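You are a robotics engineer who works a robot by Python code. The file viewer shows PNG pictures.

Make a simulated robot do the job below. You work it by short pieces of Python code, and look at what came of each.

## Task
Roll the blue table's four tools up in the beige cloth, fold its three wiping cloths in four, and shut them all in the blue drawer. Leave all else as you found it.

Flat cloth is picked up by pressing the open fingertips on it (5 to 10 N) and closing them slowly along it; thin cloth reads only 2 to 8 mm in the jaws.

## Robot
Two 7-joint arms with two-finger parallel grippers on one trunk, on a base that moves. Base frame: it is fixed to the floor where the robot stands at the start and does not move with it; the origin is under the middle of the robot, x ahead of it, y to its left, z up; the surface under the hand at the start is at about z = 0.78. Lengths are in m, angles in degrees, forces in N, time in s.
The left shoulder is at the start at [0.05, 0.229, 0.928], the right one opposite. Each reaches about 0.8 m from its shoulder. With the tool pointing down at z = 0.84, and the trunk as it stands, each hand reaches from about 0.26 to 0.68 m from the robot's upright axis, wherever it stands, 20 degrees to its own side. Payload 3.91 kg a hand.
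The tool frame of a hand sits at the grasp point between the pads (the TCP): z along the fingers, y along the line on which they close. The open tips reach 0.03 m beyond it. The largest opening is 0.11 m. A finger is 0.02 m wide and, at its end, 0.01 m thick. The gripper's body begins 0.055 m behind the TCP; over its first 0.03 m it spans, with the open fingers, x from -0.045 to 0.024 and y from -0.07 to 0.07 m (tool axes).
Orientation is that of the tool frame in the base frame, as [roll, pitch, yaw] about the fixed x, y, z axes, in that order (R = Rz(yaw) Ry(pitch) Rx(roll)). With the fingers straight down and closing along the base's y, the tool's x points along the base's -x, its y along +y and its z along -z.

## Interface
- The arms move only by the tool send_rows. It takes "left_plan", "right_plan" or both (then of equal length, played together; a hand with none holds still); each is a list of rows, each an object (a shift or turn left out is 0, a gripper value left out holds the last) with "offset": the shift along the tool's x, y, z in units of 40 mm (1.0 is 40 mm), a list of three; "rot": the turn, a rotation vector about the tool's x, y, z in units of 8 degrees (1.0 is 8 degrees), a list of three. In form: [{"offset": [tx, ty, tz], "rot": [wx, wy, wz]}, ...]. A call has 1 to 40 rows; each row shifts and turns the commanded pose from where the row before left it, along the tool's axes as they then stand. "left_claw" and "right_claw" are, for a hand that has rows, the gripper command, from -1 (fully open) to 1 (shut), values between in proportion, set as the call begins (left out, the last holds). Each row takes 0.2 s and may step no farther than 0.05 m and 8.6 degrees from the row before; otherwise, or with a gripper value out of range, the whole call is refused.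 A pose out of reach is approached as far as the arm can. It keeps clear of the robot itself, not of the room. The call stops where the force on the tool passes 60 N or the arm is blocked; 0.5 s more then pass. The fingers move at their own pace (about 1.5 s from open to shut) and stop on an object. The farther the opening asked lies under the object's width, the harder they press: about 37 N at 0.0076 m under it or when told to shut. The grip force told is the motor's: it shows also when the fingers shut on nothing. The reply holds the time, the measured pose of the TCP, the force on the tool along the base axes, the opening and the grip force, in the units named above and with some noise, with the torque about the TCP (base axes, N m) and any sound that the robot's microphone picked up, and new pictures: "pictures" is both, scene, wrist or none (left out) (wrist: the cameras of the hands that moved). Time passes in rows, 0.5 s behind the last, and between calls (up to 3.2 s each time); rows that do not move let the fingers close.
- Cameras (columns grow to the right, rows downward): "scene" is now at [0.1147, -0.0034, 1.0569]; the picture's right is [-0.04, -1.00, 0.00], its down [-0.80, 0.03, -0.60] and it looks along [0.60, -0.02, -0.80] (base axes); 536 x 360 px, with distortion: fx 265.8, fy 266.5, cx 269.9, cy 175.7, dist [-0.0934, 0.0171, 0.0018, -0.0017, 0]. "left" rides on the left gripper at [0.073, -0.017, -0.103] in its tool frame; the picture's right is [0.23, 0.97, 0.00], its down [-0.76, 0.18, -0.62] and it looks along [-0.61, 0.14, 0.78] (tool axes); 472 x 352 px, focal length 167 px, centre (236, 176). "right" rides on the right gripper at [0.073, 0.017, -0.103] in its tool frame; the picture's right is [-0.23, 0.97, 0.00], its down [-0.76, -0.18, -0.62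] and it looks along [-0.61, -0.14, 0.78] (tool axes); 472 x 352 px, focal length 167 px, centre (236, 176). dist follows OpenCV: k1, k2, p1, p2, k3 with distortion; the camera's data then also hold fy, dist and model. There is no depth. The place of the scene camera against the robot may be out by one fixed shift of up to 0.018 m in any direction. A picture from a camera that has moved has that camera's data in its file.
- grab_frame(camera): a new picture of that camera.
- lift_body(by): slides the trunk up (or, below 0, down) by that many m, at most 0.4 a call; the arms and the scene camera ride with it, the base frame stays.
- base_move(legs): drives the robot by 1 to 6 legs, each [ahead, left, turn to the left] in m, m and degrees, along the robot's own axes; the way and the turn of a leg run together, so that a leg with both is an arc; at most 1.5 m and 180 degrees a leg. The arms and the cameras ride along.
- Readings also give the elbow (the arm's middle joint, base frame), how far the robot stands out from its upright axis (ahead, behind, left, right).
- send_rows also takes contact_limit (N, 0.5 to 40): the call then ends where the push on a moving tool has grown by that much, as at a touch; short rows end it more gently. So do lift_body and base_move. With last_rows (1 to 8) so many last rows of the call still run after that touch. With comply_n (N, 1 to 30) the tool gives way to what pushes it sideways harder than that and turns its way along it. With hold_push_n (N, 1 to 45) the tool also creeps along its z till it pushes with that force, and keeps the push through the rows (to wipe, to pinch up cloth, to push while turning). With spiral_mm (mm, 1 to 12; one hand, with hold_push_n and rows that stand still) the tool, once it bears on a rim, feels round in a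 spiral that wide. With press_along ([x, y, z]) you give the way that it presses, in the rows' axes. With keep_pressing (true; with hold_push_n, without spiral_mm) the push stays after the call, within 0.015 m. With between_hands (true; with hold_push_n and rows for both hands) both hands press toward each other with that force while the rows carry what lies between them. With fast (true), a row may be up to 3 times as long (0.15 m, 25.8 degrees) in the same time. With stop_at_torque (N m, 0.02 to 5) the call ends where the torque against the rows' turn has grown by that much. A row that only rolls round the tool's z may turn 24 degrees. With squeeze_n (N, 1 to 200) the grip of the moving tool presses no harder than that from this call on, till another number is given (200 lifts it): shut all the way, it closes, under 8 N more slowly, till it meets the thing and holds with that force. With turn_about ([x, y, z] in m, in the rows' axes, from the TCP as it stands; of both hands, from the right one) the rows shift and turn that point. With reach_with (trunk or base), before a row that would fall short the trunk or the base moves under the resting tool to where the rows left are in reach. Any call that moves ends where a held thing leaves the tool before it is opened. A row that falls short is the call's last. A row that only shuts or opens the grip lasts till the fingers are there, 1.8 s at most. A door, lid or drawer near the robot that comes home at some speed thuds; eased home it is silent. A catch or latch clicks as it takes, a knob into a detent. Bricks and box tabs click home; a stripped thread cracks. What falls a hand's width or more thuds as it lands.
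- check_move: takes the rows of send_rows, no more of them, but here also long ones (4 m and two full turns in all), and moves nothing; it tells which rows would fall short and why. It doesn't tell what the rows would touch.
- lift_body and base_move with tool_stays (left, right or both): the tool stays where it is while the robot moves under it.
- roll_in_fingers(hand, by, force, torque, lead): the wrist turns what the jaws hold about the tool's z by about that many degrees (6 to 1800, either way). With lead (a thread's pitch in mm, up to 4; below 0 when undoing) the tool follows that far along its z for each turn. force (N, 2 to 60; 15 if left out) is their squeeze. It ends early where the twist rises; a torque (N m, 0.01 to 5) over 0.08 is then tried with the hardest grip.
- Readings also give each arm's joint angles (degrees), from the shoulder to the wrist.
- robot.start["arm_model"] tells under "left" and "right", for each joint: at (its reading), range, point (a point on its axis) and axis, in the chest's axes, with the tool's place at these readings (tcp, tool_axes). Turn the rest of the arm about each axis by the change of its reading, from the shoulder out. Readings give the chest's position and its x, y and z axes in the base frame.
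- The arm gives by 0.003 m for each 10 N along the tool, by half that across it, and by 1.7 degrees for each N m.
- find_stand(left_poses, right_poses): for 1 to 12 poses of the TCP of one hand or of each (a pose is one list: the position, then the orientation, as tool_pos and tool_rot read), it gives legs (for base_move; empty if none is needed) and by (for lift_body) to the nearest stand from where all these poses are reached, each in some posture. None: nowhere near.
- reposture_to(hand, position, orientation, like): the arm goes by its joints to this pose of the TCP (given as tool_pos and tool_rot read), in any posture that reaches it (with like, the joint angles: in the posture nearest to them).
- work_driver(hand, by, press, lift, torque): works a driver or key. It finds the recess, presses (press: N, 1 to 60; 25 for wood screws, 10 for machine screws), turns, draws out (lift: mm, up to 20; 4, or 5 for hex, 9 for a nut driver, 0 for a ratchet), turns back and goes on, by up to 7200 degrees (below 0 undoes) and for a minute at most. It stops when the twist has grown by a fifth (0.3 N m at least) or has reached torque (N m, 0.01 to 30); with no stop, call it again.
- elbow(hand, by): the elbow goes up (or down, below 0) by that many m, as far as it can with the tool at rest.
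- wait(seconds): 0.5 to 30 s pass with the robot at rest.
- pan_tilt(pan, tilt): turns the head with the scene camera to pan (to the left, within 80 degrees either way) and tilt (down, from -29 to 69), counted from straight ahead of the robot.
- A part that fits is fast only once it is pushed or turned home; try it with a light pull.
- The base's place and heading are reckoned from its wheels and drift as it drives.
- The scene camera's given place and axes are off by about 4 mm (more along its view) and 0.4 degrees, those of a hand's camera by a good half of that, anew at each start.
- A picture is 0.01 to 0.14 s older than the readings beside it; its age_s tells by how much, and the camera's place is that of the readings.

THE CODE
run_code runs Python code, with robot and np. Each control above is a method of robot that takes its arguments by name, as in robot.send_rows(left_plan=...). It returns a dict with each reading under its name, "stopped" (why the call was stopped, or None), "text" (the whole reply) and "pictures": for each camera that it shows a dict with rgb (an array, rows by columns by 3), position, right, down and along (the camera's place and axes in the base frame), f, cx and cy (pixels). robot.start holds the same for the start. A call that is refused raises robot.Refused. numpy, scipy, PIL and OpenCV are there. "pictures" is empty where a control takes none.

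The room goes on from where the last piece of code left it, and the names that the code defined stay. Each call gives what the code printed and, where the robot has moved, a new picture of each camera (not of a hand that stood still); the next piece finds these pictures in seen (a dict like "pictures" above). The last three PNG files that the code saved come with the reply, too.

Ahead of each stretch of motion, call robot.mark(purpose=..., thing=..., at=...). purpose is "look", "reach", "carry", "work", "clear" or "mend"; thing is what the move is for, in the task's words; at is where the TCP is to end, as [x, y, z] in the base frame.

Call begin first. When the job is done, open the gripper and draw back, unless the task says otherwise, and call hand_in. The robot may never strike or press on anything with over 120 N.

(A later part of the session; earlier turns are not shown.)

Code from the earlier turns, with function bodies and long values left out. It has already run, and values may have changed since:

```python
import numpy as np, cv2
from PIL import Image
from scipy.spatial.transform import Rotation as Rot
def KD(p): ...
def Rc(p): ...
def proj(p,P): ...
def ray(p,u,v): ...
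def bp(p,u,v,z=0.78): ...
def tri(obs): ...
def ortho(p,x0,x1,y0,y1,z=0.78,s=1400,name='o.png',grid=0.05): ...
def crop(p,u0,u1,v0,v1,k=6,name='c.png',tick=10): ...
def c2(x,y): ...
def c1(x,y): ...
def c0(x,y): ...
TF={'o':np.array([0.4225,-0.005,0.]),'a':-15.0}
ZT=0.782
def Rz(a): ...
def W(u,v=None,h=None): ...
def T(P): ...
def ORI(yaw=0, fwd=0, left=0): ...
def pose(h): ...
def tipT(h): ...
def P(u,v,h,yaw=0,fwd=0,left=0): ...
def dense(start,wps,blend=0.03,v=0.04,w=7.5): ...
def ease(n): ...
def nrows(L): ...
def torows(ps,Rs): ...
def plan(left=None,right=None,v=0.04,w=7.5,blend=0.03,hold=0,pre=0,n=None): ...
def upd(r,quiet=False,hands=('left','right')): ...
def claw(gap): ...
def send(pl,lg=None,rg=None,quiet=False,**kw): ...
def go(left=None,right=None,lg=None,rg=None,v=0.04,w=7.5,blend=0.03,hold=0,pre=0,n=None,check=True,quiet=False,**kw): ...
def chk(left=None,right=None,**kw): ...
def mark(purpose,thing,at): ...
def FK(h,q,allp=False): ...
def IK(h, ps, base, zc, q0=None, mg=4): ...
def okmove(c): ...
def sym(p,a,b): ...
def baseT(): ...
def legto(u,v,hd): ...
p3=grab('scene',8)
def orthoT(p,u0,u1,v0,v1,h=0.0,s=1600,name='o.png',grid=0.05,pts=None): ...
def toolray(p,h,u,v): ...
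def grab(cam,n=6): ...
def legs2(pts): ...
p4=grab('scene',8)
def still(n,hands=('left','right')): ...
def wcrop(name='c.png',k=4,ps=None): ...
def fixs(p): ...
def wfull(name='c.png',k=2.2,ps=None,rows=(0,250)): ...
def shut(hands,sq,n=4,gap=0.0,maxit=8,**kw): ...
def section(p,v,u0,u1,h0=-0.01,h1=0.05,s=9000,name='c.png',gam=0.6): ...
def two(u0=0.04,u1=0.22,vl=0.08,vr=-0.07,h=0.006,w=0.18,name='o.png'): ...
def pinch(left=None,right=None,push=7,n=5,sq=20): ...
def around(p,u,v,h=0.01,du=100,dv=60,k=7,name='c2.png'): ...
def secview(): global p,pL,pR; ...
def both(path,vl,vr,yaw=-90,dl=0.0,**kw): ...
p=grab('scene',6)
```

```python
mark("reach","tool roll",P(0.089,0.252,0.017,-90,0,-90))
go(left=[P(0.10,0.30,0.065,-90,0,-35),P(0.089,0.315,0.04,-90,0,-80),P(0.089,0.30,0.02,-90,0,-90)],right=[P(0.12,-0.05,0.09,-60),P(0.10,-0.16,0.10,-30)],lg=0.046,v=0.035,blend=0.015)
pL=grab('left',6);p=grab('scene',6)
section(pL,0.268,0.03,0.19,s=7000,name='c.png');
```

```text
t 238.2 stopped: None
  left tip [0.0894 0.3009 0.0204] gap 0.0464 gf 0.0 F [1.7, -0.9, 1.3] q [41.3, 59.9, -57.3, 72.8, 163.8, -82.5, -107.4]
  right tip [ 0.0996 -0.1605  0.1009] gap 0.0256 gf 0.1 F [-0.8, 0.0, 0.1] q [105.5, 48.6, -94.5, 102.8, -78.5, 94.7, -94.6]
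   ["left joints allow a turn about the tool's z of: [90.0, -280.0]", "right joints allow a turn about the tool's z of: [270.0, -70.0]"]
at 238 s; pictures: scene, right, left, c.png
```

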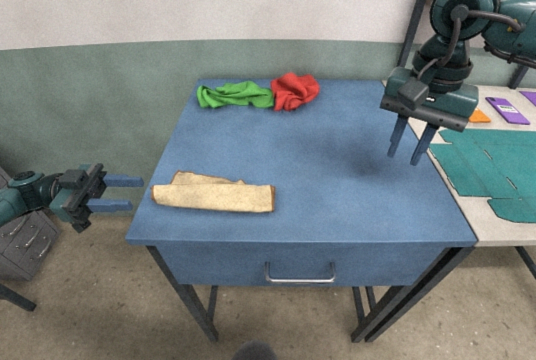

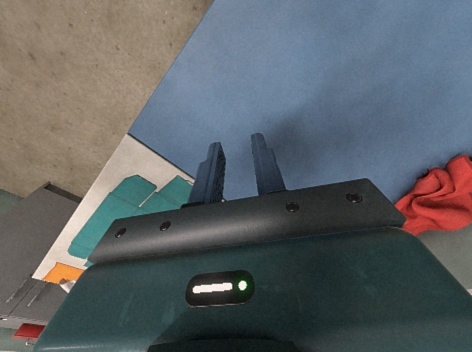

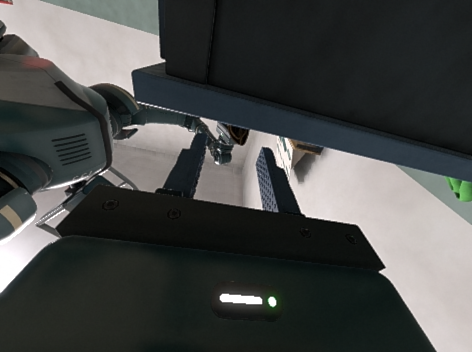

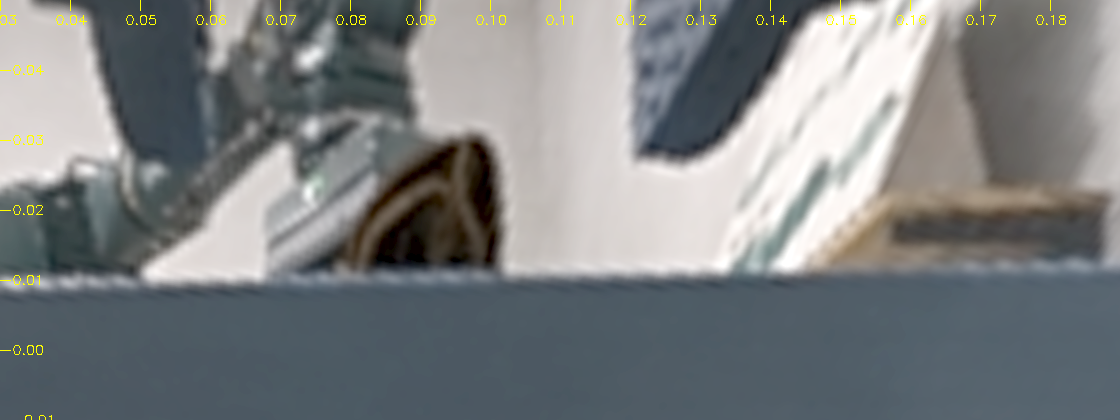

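```python
go(left=[P(0.0895,0.25,0.0175,-90,0,-90)],v=0.015,quiet=True)
shut(['left'],25,n=4)
def PS(u,v,h,ang):
    R=Rz(TF['a'])*Rot.from_euler('y',ang,degrees=True)*Rz(-TF['a'])*ORI(-90,0,-90); return (W(u,v,h)-R.apply([0,0,.03]),R)
wp=[PS(0.0895+0.019*np.radians(a),0.25,0.0175+0.005*min(1,a/30),a) for a in (30,60,90,120)]
mark("work","tool roll",PS(0.16,0.25,0.022,210))
go(left=wp,w=7,blend=0)
pL=grab('left',4);p=grab('scene',6); around(p,0.12,0.175,0.0,du=90,dv=35,k=7)
```

```text
shut [('left', 0.0061, 29.0, array([0.0892, 0.2495, 0.0175]), [1.6, -1.2, 1.3])]
t 246.4 stopped: None
  left tip [0.1301 0.2498 0.0226] gap 0.0058 gf 21.4 F [1.7, -1.0, 1.0] q [35.9, 45.0, -37.1, 69.1, 145.4, -82.4, 24.5]
   ["left joints allow a turn about the tool's z of: [210.0, -150.0]"]
at 247 s; pictures: scene, left, c2.png
```

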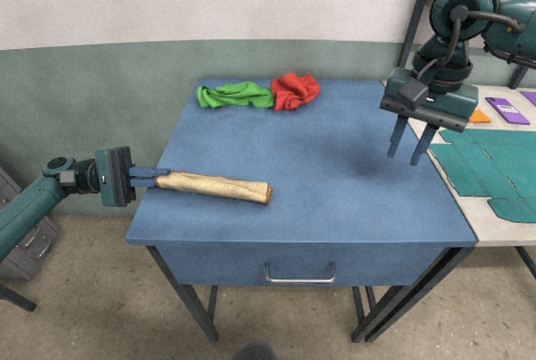

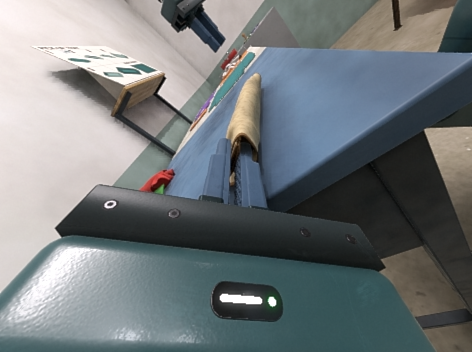

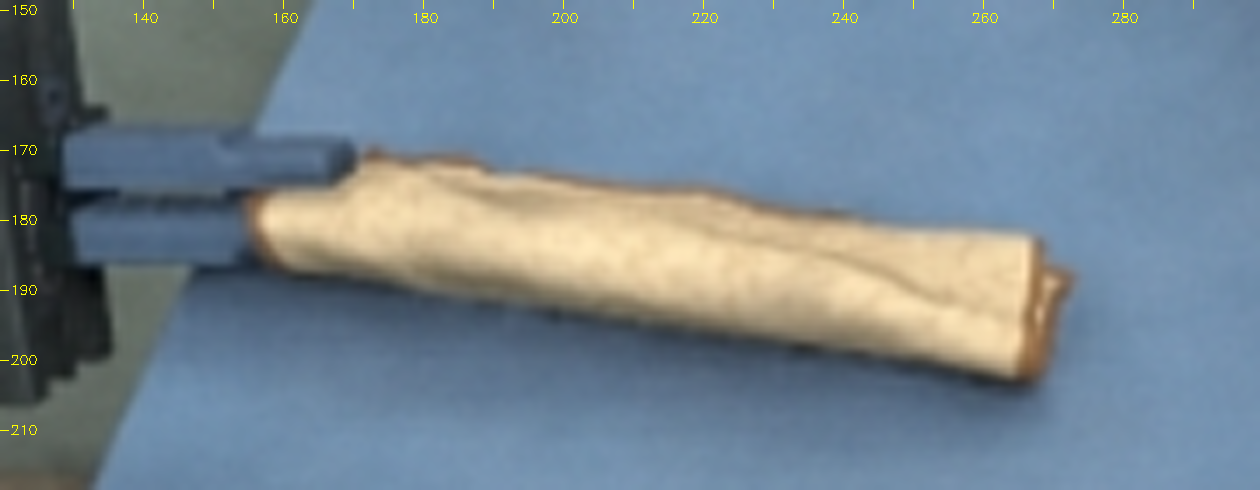

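```python
wp=[PS(0.130+0.014*np.radians(a-120),0.25,0.0225-0.003*(a>200),a) for a in (150,180,210)]
go(left=wp,w=7,blend=0,quiet=True)
mark("clear","tool roll",PS(0.152,0.31,0.03,210))
go(left=[PS(0.152,0.25,0.0205,210)],lg=0.013,n=2,squeeze_n=200,quiet=True)
go(left=[PS(0.152,0.28,0.0205,210),PS(0.152,0.31,0.025,205)],v=0.012,blend=0.004)
pL=grab('left',6);p=grab('scene',6); around(p,0.13,0.175,0.0,du=90,dv=35,k=7); crop(pL,170,300,50,170,6,'c.png')
```

```text
t 253.5 stopped: None
  left tip [0.152  0.3099 0.0244] gap 0.0126 gf 0.3 F [1.4, -1.0, 0.9] q [43.7, 43.1, -37.5, 51.5, 144.6, -95.4, 107.6]
   ["left joints allow a turn about the tool's z of: [290.0, -70.0]"]
at 259 s; pictures: scene, left, c2.png, c.png
```

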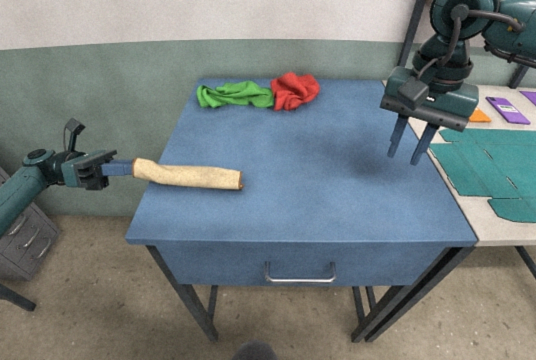

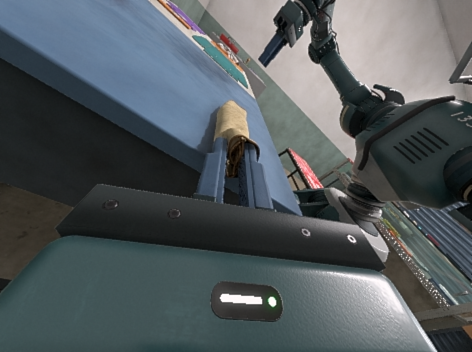

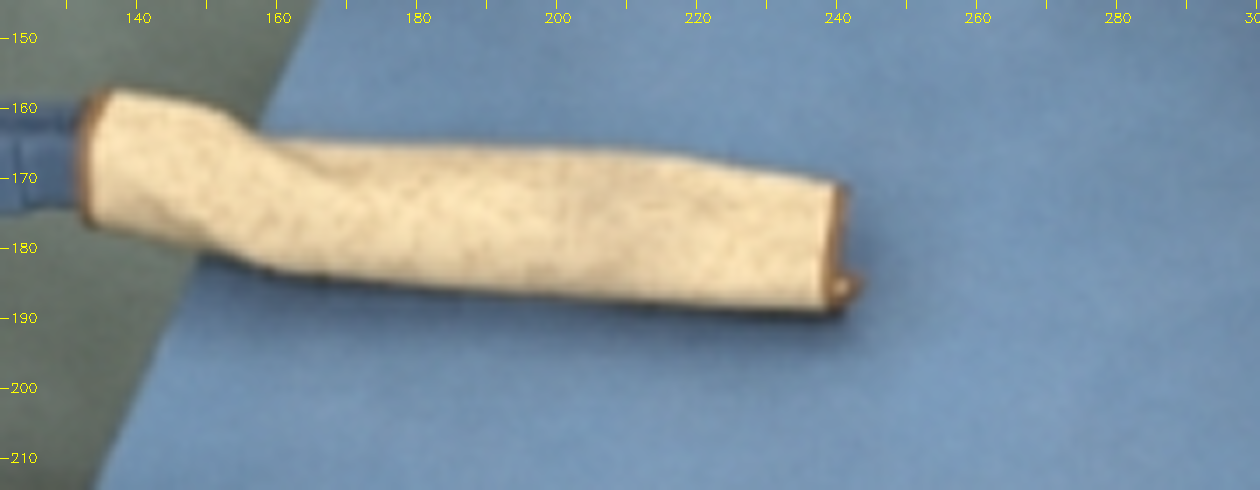

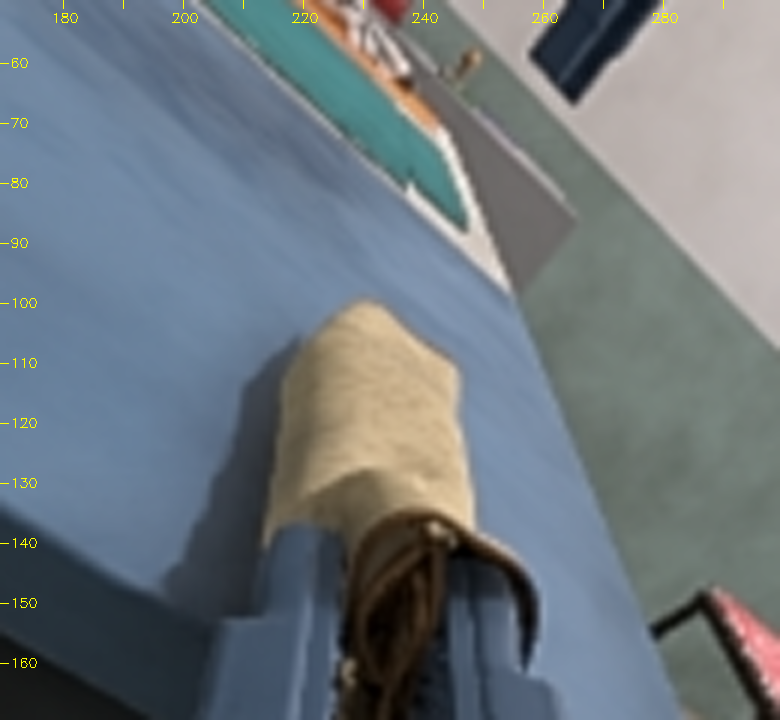

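```python
ps=fixs(p); e=T(bp(ps,239,180,ZT+0.02)); print(e)
mark("mend","tool roll",P(e[0],e[1]-0.035+0.016,0.012,-90))
go(left=[PS(0.152,0.268,0.0195,208)],right=[P(0.125,0.03,0.075,-80),P(e[0],e[1]-0.042+0.018,0.045,-90)],rg=0.002,v=0.03,blend=0.015,quiet=True)
pR=grab('right',4); orthoT(pR,0.08,0.2,0.02,0.2,h=0.015,s=4000,grid=0.02); print(tipT('right'))
```

```text
[0.1205 0.1151 0.02  ]
[0.1205 0.0907 0.0447]
at 262 s; pictures: scene, right, left, o.png
```

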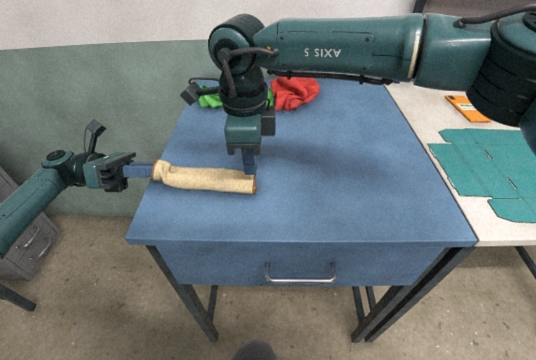

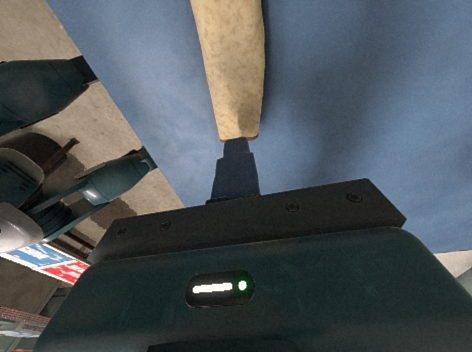

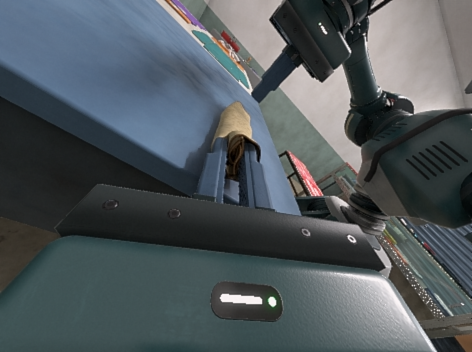

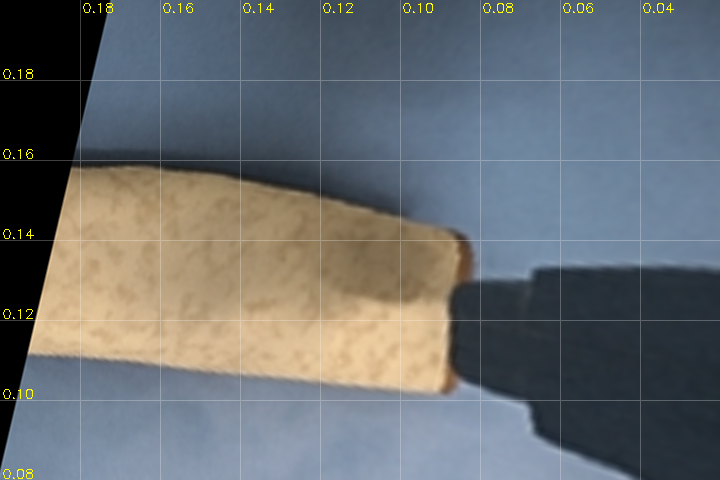

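```python
go(right=[P(0.122,0.102,0.045,-96)],rg=0.05,n=3,quiet=True)
go(right=[P(0.122,0.102,0.003,-96)],v=0.012,quiet=True)
shut(['right'],20,n=4)
mark("clear","tool roll",PS(0.152,0.33,0.03,208))
go(left=[PS(0.152,0.268,0.0195,208)],lg=0.019,n=1,quiet=True)
go(left=[PS(0.152,0.31,0.0205,208)],right=[P(0.12,0.083,0.003,-96)],v=0.008)
pL=grab('left',6);p=grab('scene',6); around(p,0.13,0.175,0.0,du=90,dv=35,k=7); crop(pL,170,300,50,170,6,'c.png')
```

```text
shut [('right', 0.0072, 22.5, array([0.1228, 0.1019, 0.0042]), [-0.1, -0.7, 2.7])]
t 269.8 stopped: None
  left tip [0.1524 0.3113 0.02  ] gap 0.0187 gf 0.1 F [1.7, -0.8, 1.3] q [43.7, 42.6, -37.2, 50.4, 143.6, -96.0, 110.2]
  right tip [0.1197 0.0837 0.0036] gap 0.0068 gf 20.6 F [0.1, 0.4, 3.2] q [97.6, 6.8, -102.5, 78.6, -80.2, 80.1, -12.6]
   ["left joints allow a turn about the tool's z of: [290.0, -70.0]", "right joints allow a turn about the tool's z of: [190.0, -160.0]"]
at 270 s; pictures: scene, right, left, c2.png, c.png
```

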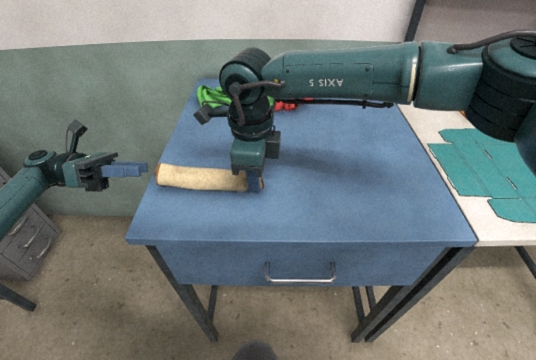

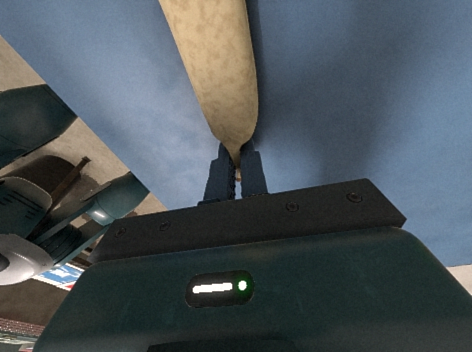

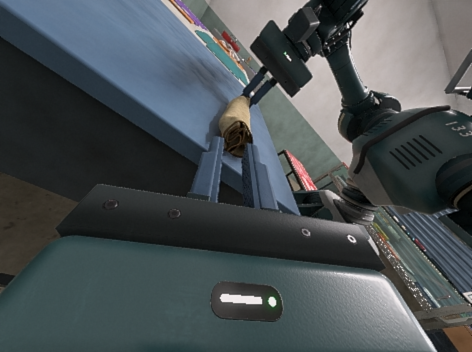

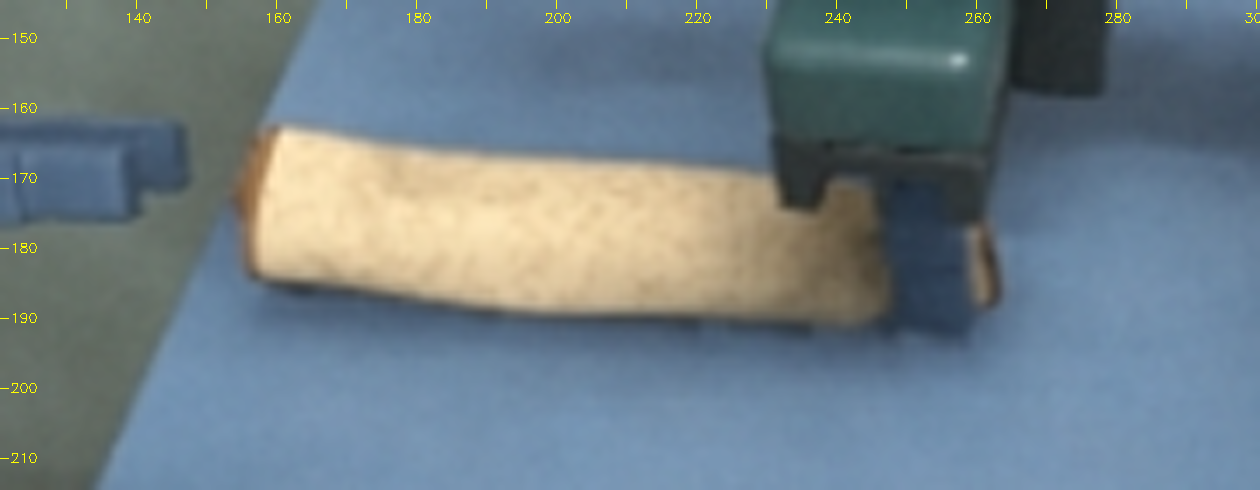

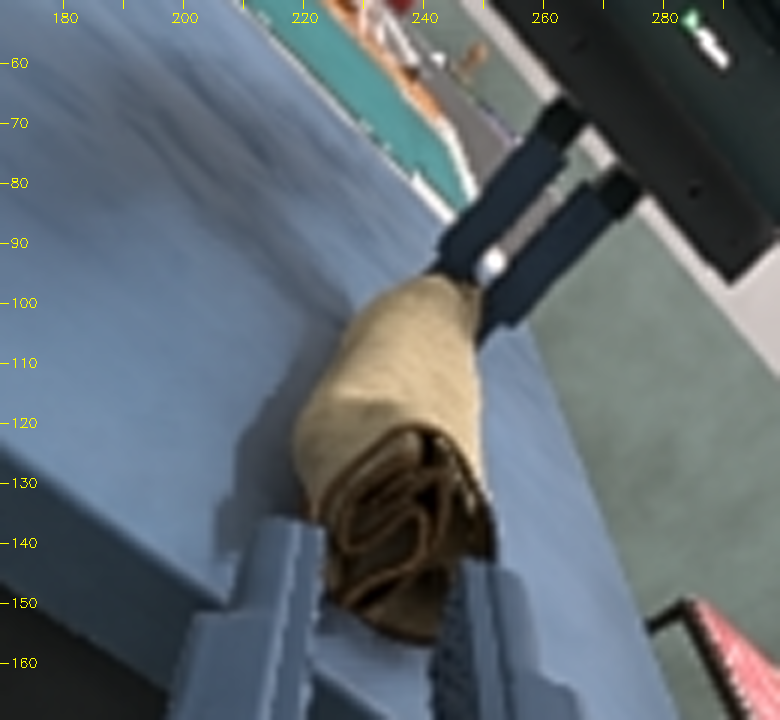

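```python
mark("clear","tool roll",P(0.12,0.083,0.06,-96))
go(right=[P(0.12,0.0835,0.005,-96)],rg=0.034,n=2,hold=1,squeeze_n=200,quiet=True)
go(right=[P(0.12,0.083,0.05,-96),P(0.13,0.03,0.08,-90,10)],left=[PS(0.15,0.36,0.05,190),P(0.16,0.33,0.13,0)],v=0.035,w=8.4,blend=0.015,quiet=True)
mark("reach","blue drawer",P(-0.015,0.0,-0.09,-90,40))
r=upd(robot.base_move(legs=legs2([(-0.56,0.08,0)])),True); print(baseT(),tipT('right'),tipT('left'))
go(right=[P(-0.06,0.0,0.02,-90,30),P(-0.052,0.0,-0.04,-90,40)],rg=0.024,v=0.03,blend=0.015)
pR=grab('right',6);p=grab('scene',6); crop(pR,120,360,20,220,5,'c.png'); around(p,-0.02,0.0,-0.08,du=60,dv=35,k=8)
```

```text
[-0.5645  0.0756  0.    ] [-0.0776  0.049   0.0804] [-0.042   0.3485  0.1299]
t 278.8 stopped: None
  right tip [-0.0512  0.0003 -0.0404] gap 0.0238 gf 0.0 F [-0.4, 0.0, 0.5] q [95.6, 25.8, -117.0, 112.5, -138.1, 69.1, 13.6]
   ["right joints allow a turn about the tool's z of: [200.0, -210.0]"]
at 279 s; pictures: scene, right, left, c.png, c2.png
```

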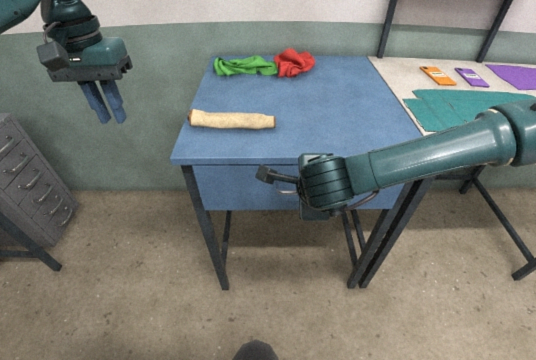

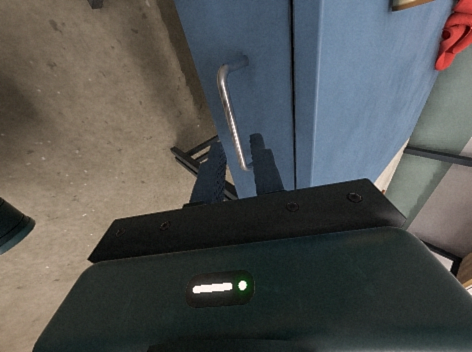

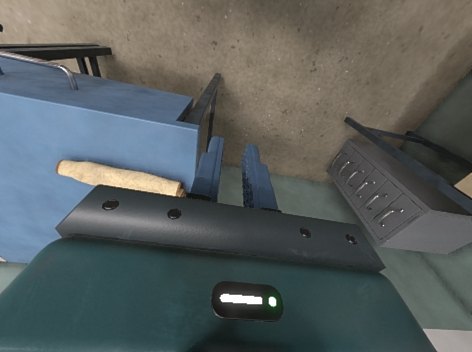

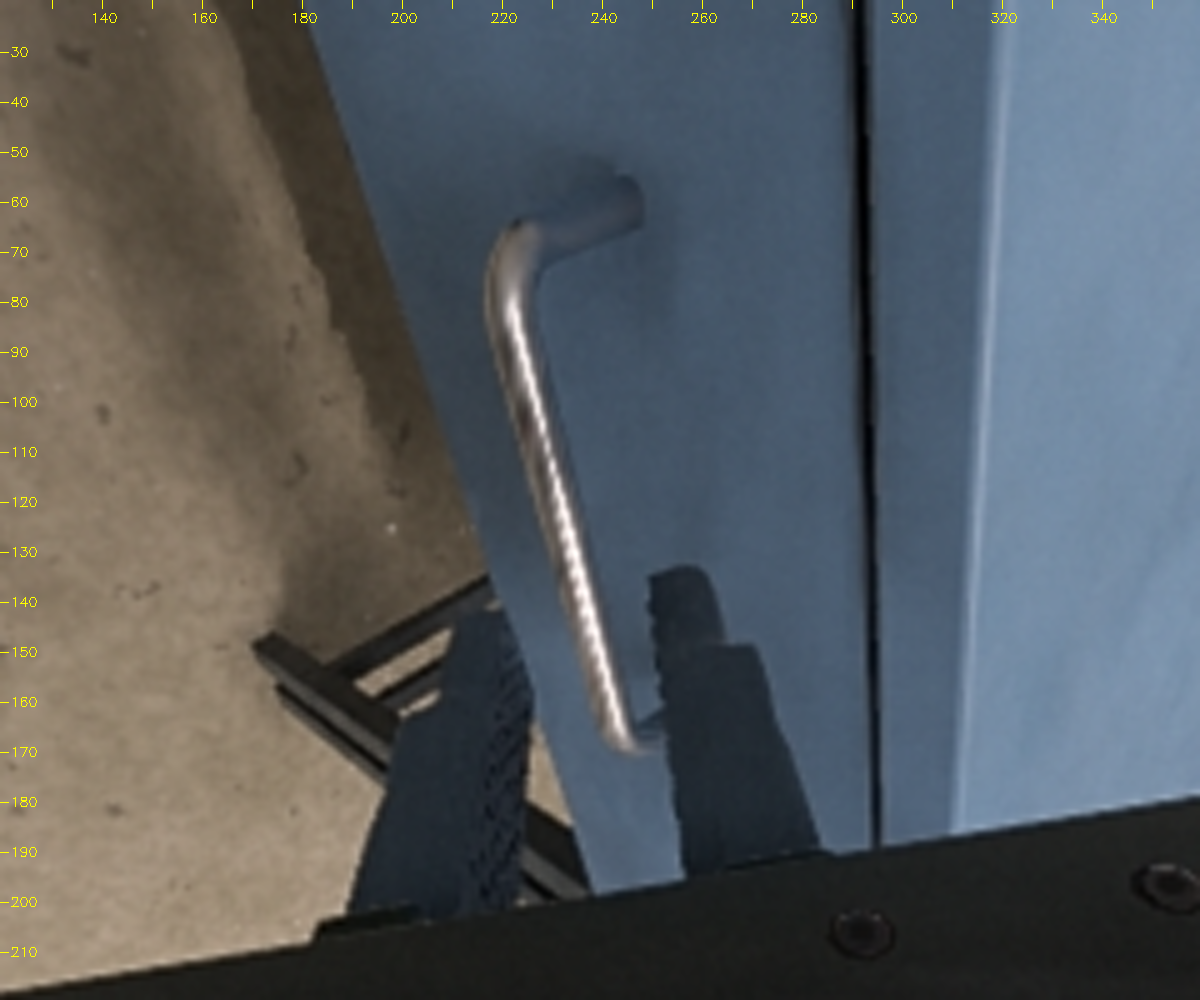

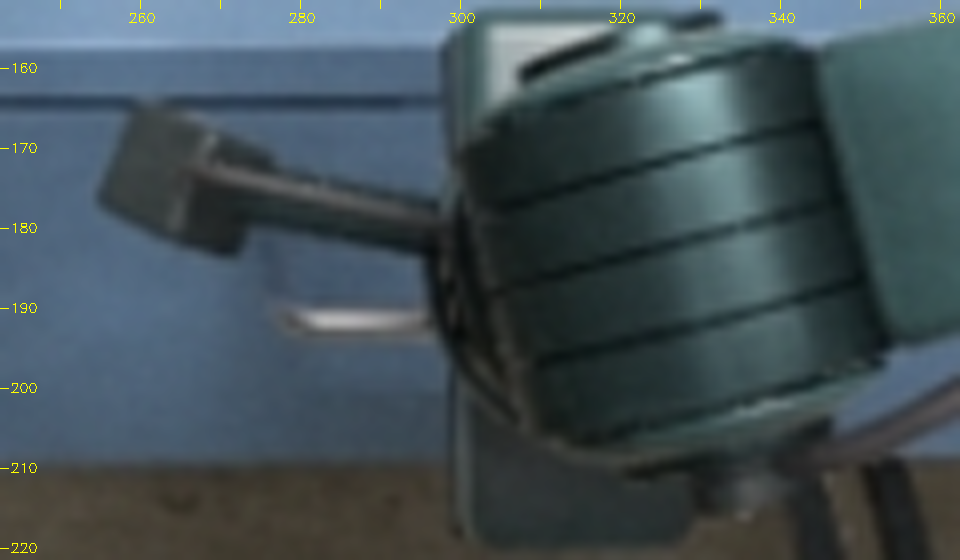

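```python
ps=fixs(p)
ue=T(bp(pR,316.5,100,ZT))[0]; print('edge u',ue, 'scene edge',T(bp(ps,270,157,ZT)))
def atu(pp,a,b,u):
    d=Rz(-TF['a']).apply(ray(pp,a,b)); o=T(pp['position']); return o+d*(u-o[0])/d[0]
print('attach',atu(pR,245,60,ue),'gap line',atu(pR,292.5,100,ue),'bottom',atu(pR,208,100,ue))
hh=atu(pR,245,60,ue)[2]
print('bar',T(bp(pR,221.5,74,ZT+hh)),T(bp(pR,231,118,ZT+hh)),T(bp(pR,244,168,ZT+hh)))
X,e=tri([(ps,278,191.5),(pR,222,70)]); print(T(X),e)
```

```text
edge u 0.007113430237027342 scene edge [0.0035 0.0764 0.    ]
attach [ 0.0071  0.059  -0.0749] gap line [ 0.0071  0.024  -0.022 ] bottom [ 0.0071  0.0168 -0.1726]
bar [-0.0236  0.0549 -0.0749] [-0.0252  0.0142 -0.0749] [-0.0245 -0.0531 -0.0749]
[-0.0019  0.0557 -0.1051] [np.float64(0.001308078858013779), np.float64(0.0013080788580138074)]
at 279 s; pictures: none, as the robot has not moved
```

```python
go(right=[P(-0.033,0.0,-0.064,-90,40),P(-0.0165,0.0,-0.085,-90,40)],v=0.012,blend=0.003,contact_limit=5)
shut(['right'],25,n=3)
t=tipT('right')
mark("work","blue drawer",P(t[0]-0.2,t[1],t[2],-90,40))
chk(right=[P(t[0]-0.2,t[1],t[2],-90,40)])
r=go(right=[P(t[0]-0.04,t[1],t[2],-90,40)],v=0.008,comply_n=6)
```

```text
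t 281.4 stopped: None
  right tip [-0.0168 -0.0012 -0.0842] gap 0.0238 gf 0.0 F [-0.5, -0.5, 0.2] q [90.6, 22.9, -119.3, 101.6, -141.3, 62.3, 12.2]
   ["right joints allow a turn about the tool's z of: [200.0, -210.0]"]
shut [('right', 0.0097, 22.4, array([-0.0183, -0.0009, -0.0857]), [-4.5, -0.5, 0.1])]
7 every row is in reach
t 284.6 stopped: None
  right tip [-0.0506 -0.0011 -0.0855] gap 0.0097 gf 22.9 F [11.5, -3.0, -0.1] q [89.6, 24.4, -119.5, 109.2, -145.8, 67.7, 17.1]
   ["right joints allow a turn about the tool's z of: [190.0, -210.0]"]
at 285 s; pictures: scene, right
```

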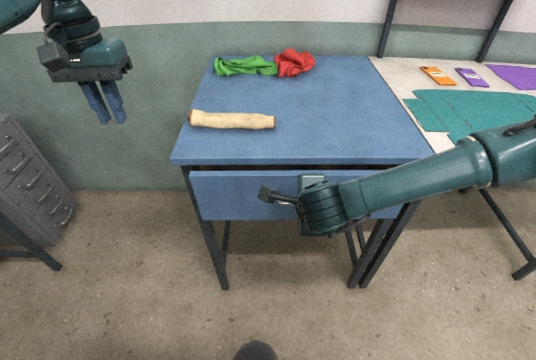

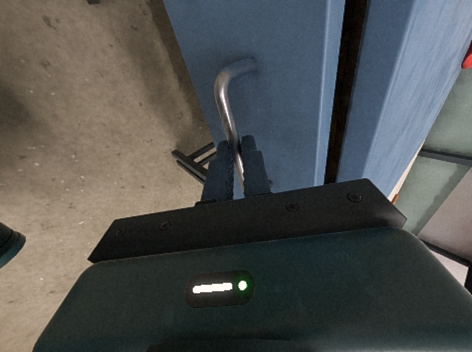

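```python
t=tipT('right')
r=go(right=[P(-0.225,t[1],t[2],-90,40)],v=0.02,comply_n=6)
pR=grab('right',4);p=grab('scene',6); around(p,-0.08,0.0,-0.08,du=170,dv=70,k=4)
```

```text
t 287.2 stopped: None
  right tip [-0.2239 -0.002  -0.0859] gap 0.0097 gf 22.1 F [10.7, -5.9, -2.5] q [81.0, 21.4, -122.3, 136.9, -155.8, 96.7, 35.7]
   ["right joints allow a turn about the tool's z of: [150.0, -250.0]"]
at 287 s; pictures: scene, right, c2.png
```

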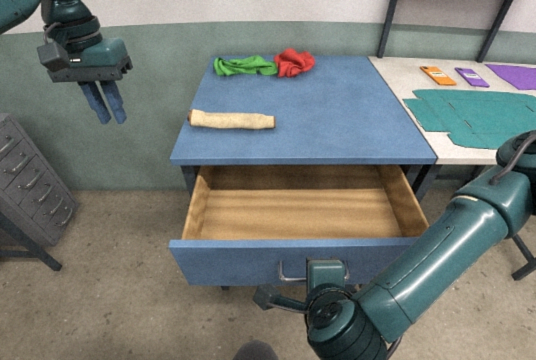

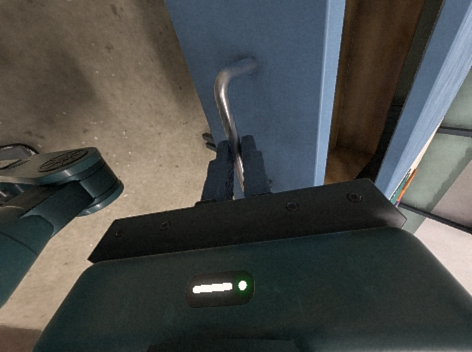

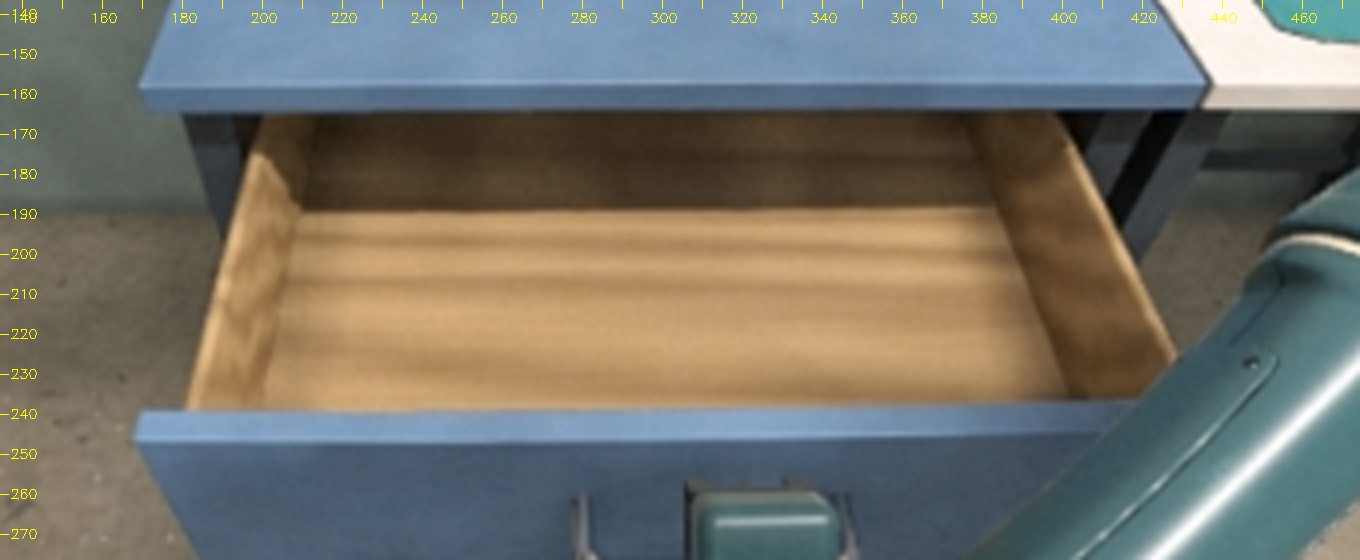

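```python
pL=grab('left',6); Image.fromarray(cv2.resize(pL['rgb'],None,fx=2,fy=2,interpolation=cv2.INTER_CUBIC)).save('c.png')
ps=fixs(p)
for hh in (-0.14,-0.155,-0.17): print(hh,T(bp(ps,200,238,ZT+hh)),T(bp(ps,213,165,ZT+hh)),T(bp(ps,401,236,ZT+hh)),T(bp(ps,376,165,ZT+hh)))
for hh in (-0.03,-0.04,-0.05): print(hh,T(bp(ps,182.5,238,ZT+hh)),T(bp(ps,200,165,ZT+hh)),T(bp(ps,427,226,ZT+hh)),T(bp(ps,397,165,ZT+hh)))
print('front top',T(bp(ps,280,239,ZT-0.024)),T(bp(ps,280,246.5,ZT-0.024)))
```

```text
-0.14 [-0.1105  0.2341 -0.14  ] [ 0.1311  0.2405 -0.14  ] [-0.1089 -0.2255 -0.14  ] [ 0.131  -0.2342 -0.14  ]
-0.155 [-0.1012  0.2387 -0.155 ] [ 0.1474  0.2452 -0.155 ] [-0.0996 -0.2343 -0.155 ] [ 0.1473 -0.2432 -0.155 ]
-0.17 [-0.0919  0.2432 -0.17  ] [ 0.1637  0.2499 -0.17  ] [-0.0903 -0.243  -0.17  ] [ 0.1636 -0.2522 -0.17  ]
-0.03 [-0.179   0.2323 -0.03  ] [ 0.0118  0.2357 -0.03  ] [-0.157  -0.2201 -0.03  ] [ 0.0119 -0.2187 -0.03  ]
-0.04 [-0.1728  0.2361 -0.04  ] [ 0.0227  0.2396 -0.04  ] [-0.1503 -0.2274 -0.04  ] [ 0.0227 -0.226  -0.04  ]
-0.05 [-0.1666  0.2399 -0.05  ] [ 0.0336  0.2434 -0.05  ] [-0.1435 -0.2347 -0.05  ] [ 0.0336 -0.2332 -0.05  ]
front top [-0.184   0.0592 -0.024 ] [-0.1987  0.0596 -0.024 ]
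at 287 s; pictures: c.png
```

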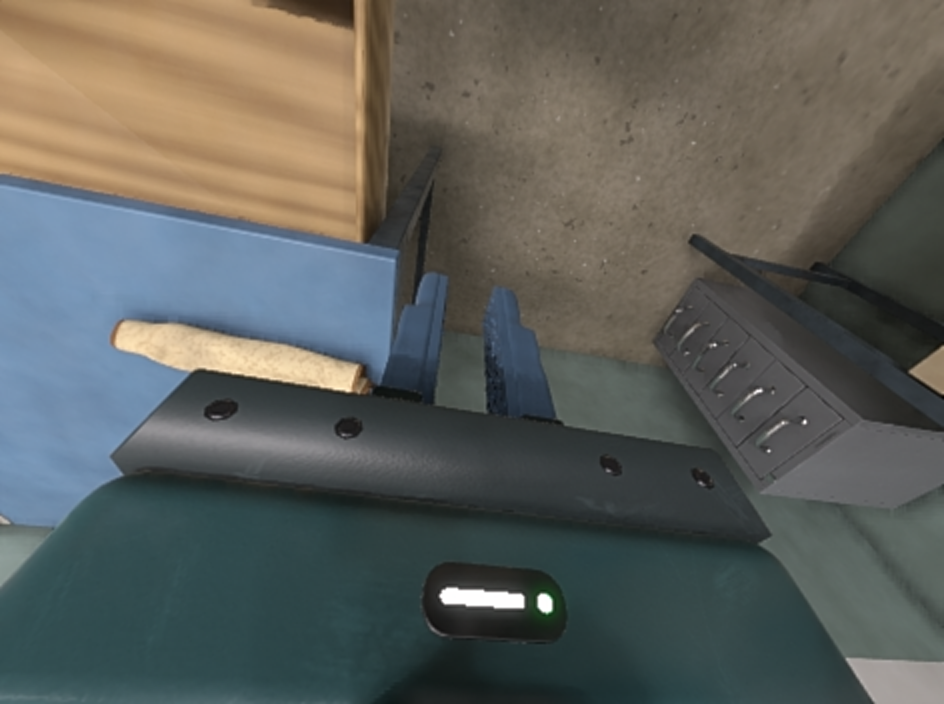

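```python
def big(pp,box,k):
    u0,u1,v0,v1=box; im=cv2.resize(pp['rgb'][v0:v1,u0:u1],None,fx=k,fy=k,interpolation=cv2.INTER_CUBIC); return (255*(im/255.)**0.8).astype(np.uint8)
a=big(p3,(140,290,95,155),8); b=big(p4,(170,320,80,140),8)
Image.fromarray(np.vstack([a,b])).save('c.png')
```

```text
at 287 s; pictures: c.png
```

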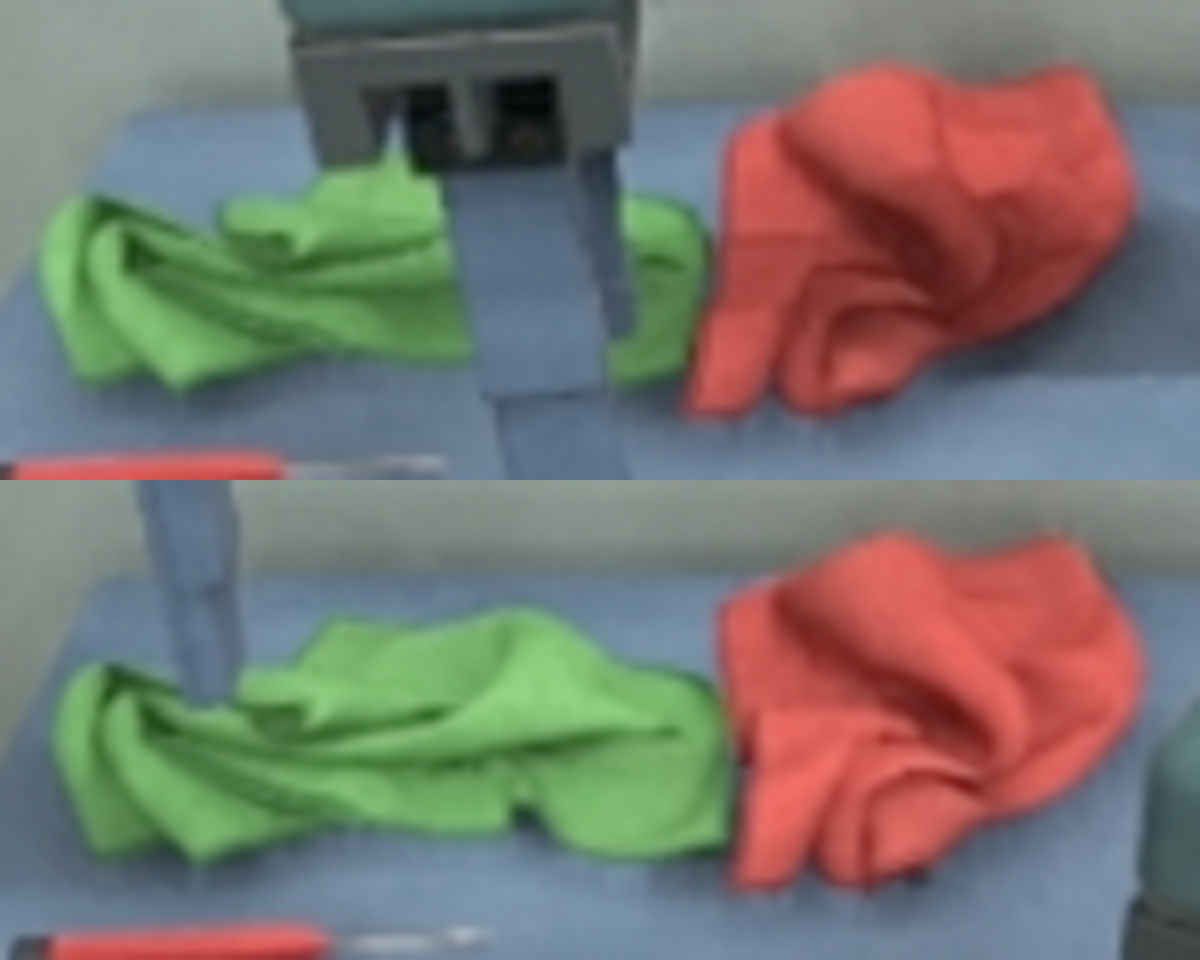

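```python
tg=P(-0.09,0.2,0.02,-15,45)
mark("look","third wiping cloth",tg)
go(left=[P(-0.07,0.27,0.09,-8,25),tg],lg=0.1,v=0.035,blend=0.015)
pL=grab('left',6); im=cv2.resize(pL['rgb'][0:230],None,fx=2.4,fy=2.4,interpolation=cv2.INTER_CUBIC); Image.fromarray((255*(im/255.)**0.6).astype(np.uint8)).save('c.png')
```

```text
t 289.9 stopped: None
  left tip [-0.0901  0.2002  0.0195] gap 0.1004 gf 0.0 F [0.7, -1.3, -0.2] q [81.2, 41.9, -94.3, 129.9, 33.2, -86.8, 76.9]
   ["left joints allow a turn about the tool's z of: [290.0, -170.0]"]
at 290 s; pictures: scene, left, c.png
```

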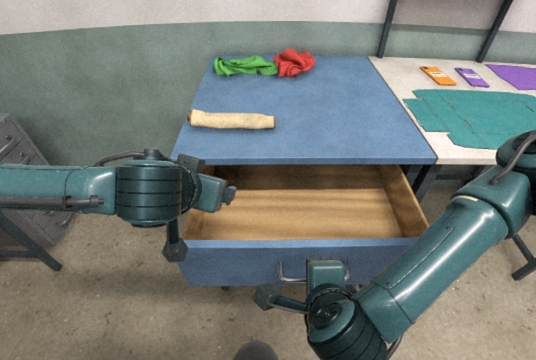

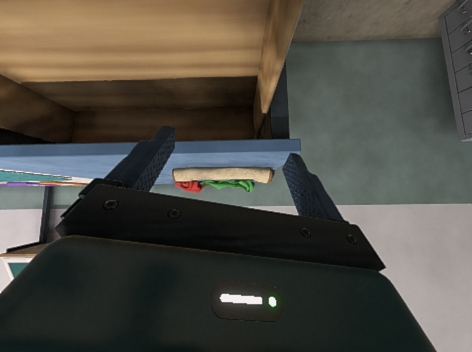

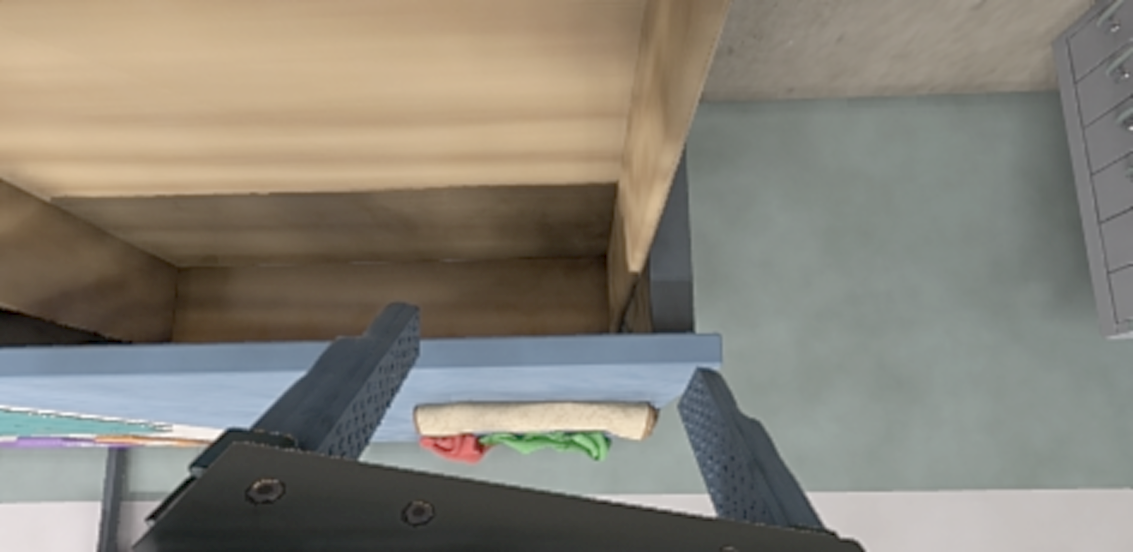

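```python
print('back wall foot',T(bp(pL,400/2.4,262/2.4,ZT-0.15)))
mark("clear","blue drawer",P(-0.05,0.25,0.14,0))
go(left=[P(-0.05,0.25,0.14,0,10)],lg=0.06,quiet=True)
t=tipT('right')
mark("work","blue drawer",P(-0.018,0.0,-0.0857,-90,40))
go(right=[P(-0.035,-0.001,-0.0857,-90,40)],v=0.02,comply_n=6)
go(right=[P(-0.008,-0.001,-0.0857,-90,40)],v=0.004,contact_limit=14)
```

```text
back wall foot [ 0.1449  0.031  -0.15  ]
t 294.8 stopped: None
  right tip [-0.047  -0.0012 -0.0851] gap 0.0097 gf 22.7 F [-12.8, -2.6, 0.9] q [87.5, 25.7, -115.5, 107.4, -142.6, 67.6, 11.3]
   ["right joints allow a turn about the tool's z of: [190.0, -210.0]"]
t 297.6 stopped: stopped in row 11 (right hand): the force on the tool changed by as much as was asked; the commanded pose now lies on the row's line, as far along as the tool got
  right tip [-0.0181 -0.0011 -0.0855] gap 0.0097 gf 22.3 F [-4.8, -2.1, 0.2] q [86.9, 24.7, -114.7, 101.9, -142.9, 64.5, 8.7]
   ["right joints allow a turn about the tool's z of: [190.0, -210.0]", 'heard: thud', "stopped in row 11 (right hand): the force on the tool changed by as much as was asked; the commanded pose now lies on the row's line, as far along as the tool got"]
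at 298 s; pictures: scene, right, left
```

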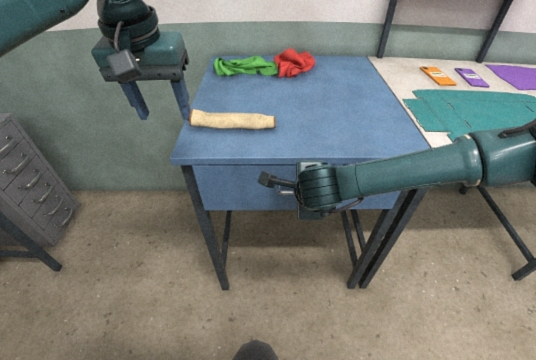

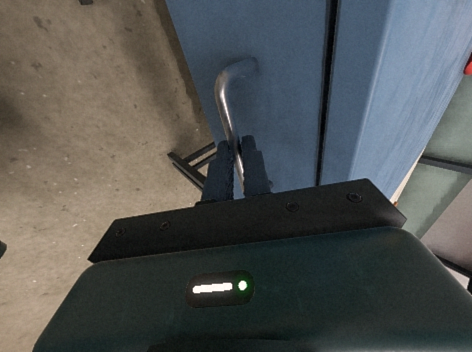

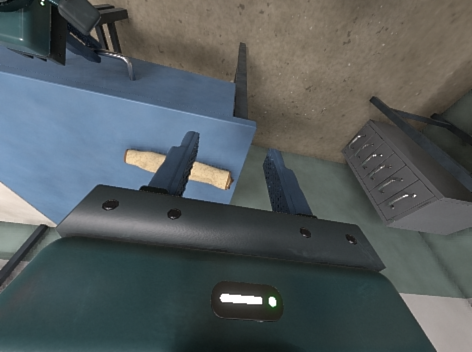

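```python
mark("clear","blue drawer",P(-0.07,-0.1,0.12,-60,10))
go(right=[P(-0.0181,-0.001,-0.0855,-90,40)],rg=0.022,n=1,hold=1,squeeze_n=200,quiet=True)
go(right=[P(-0.05,-0.001,-0.047,-90,40),P(-0.07,-0.05,0.06,-80,20),P(-0.12,-0.10,0.13,-45,0)],v=0.04,w=8.4,blend=0.015,quiet=True)
mark("reach","red wiping cloth",P(0.40,0.05,0.0,0,35))
r=upd(robot.base_move(legs=legs2([(-0.245,-0.06,0)])),True); print(baseT(),tipT('right'),tipT('left'))
go(left=[P(0.41,0.07,0.11,-10,15)],v=0.035,lg=0.09)
pL=grab('left',6);p=grab('scene',8)
Image.fromarray(cv2.resize(pL['rgb'][30:220,60:420],None,fx=3.5,fy=3.5,interpolation=cv2.INTER_CUBIC)).save('c.png')
```

```text
[-0.2443 -0.0636 -0.1   ] [ 0.2019 -0.2379  0.1298] [0.2709 0.1109 0.1419]
t 306.6 stopped: None
  left tip [0.4103 0.0701 0.1094] gap 0.0904 gf 0.0 F [0.1, -0.5, -0.1] q [94.3, 16.2, -79.5, 54.0, 77.5, -89.8, 26.8]
   ["left joints allow a turn about the tool's z of: [200.0, -150.0]"]
at 307 s; pictures: scene, right, left, c.png
```

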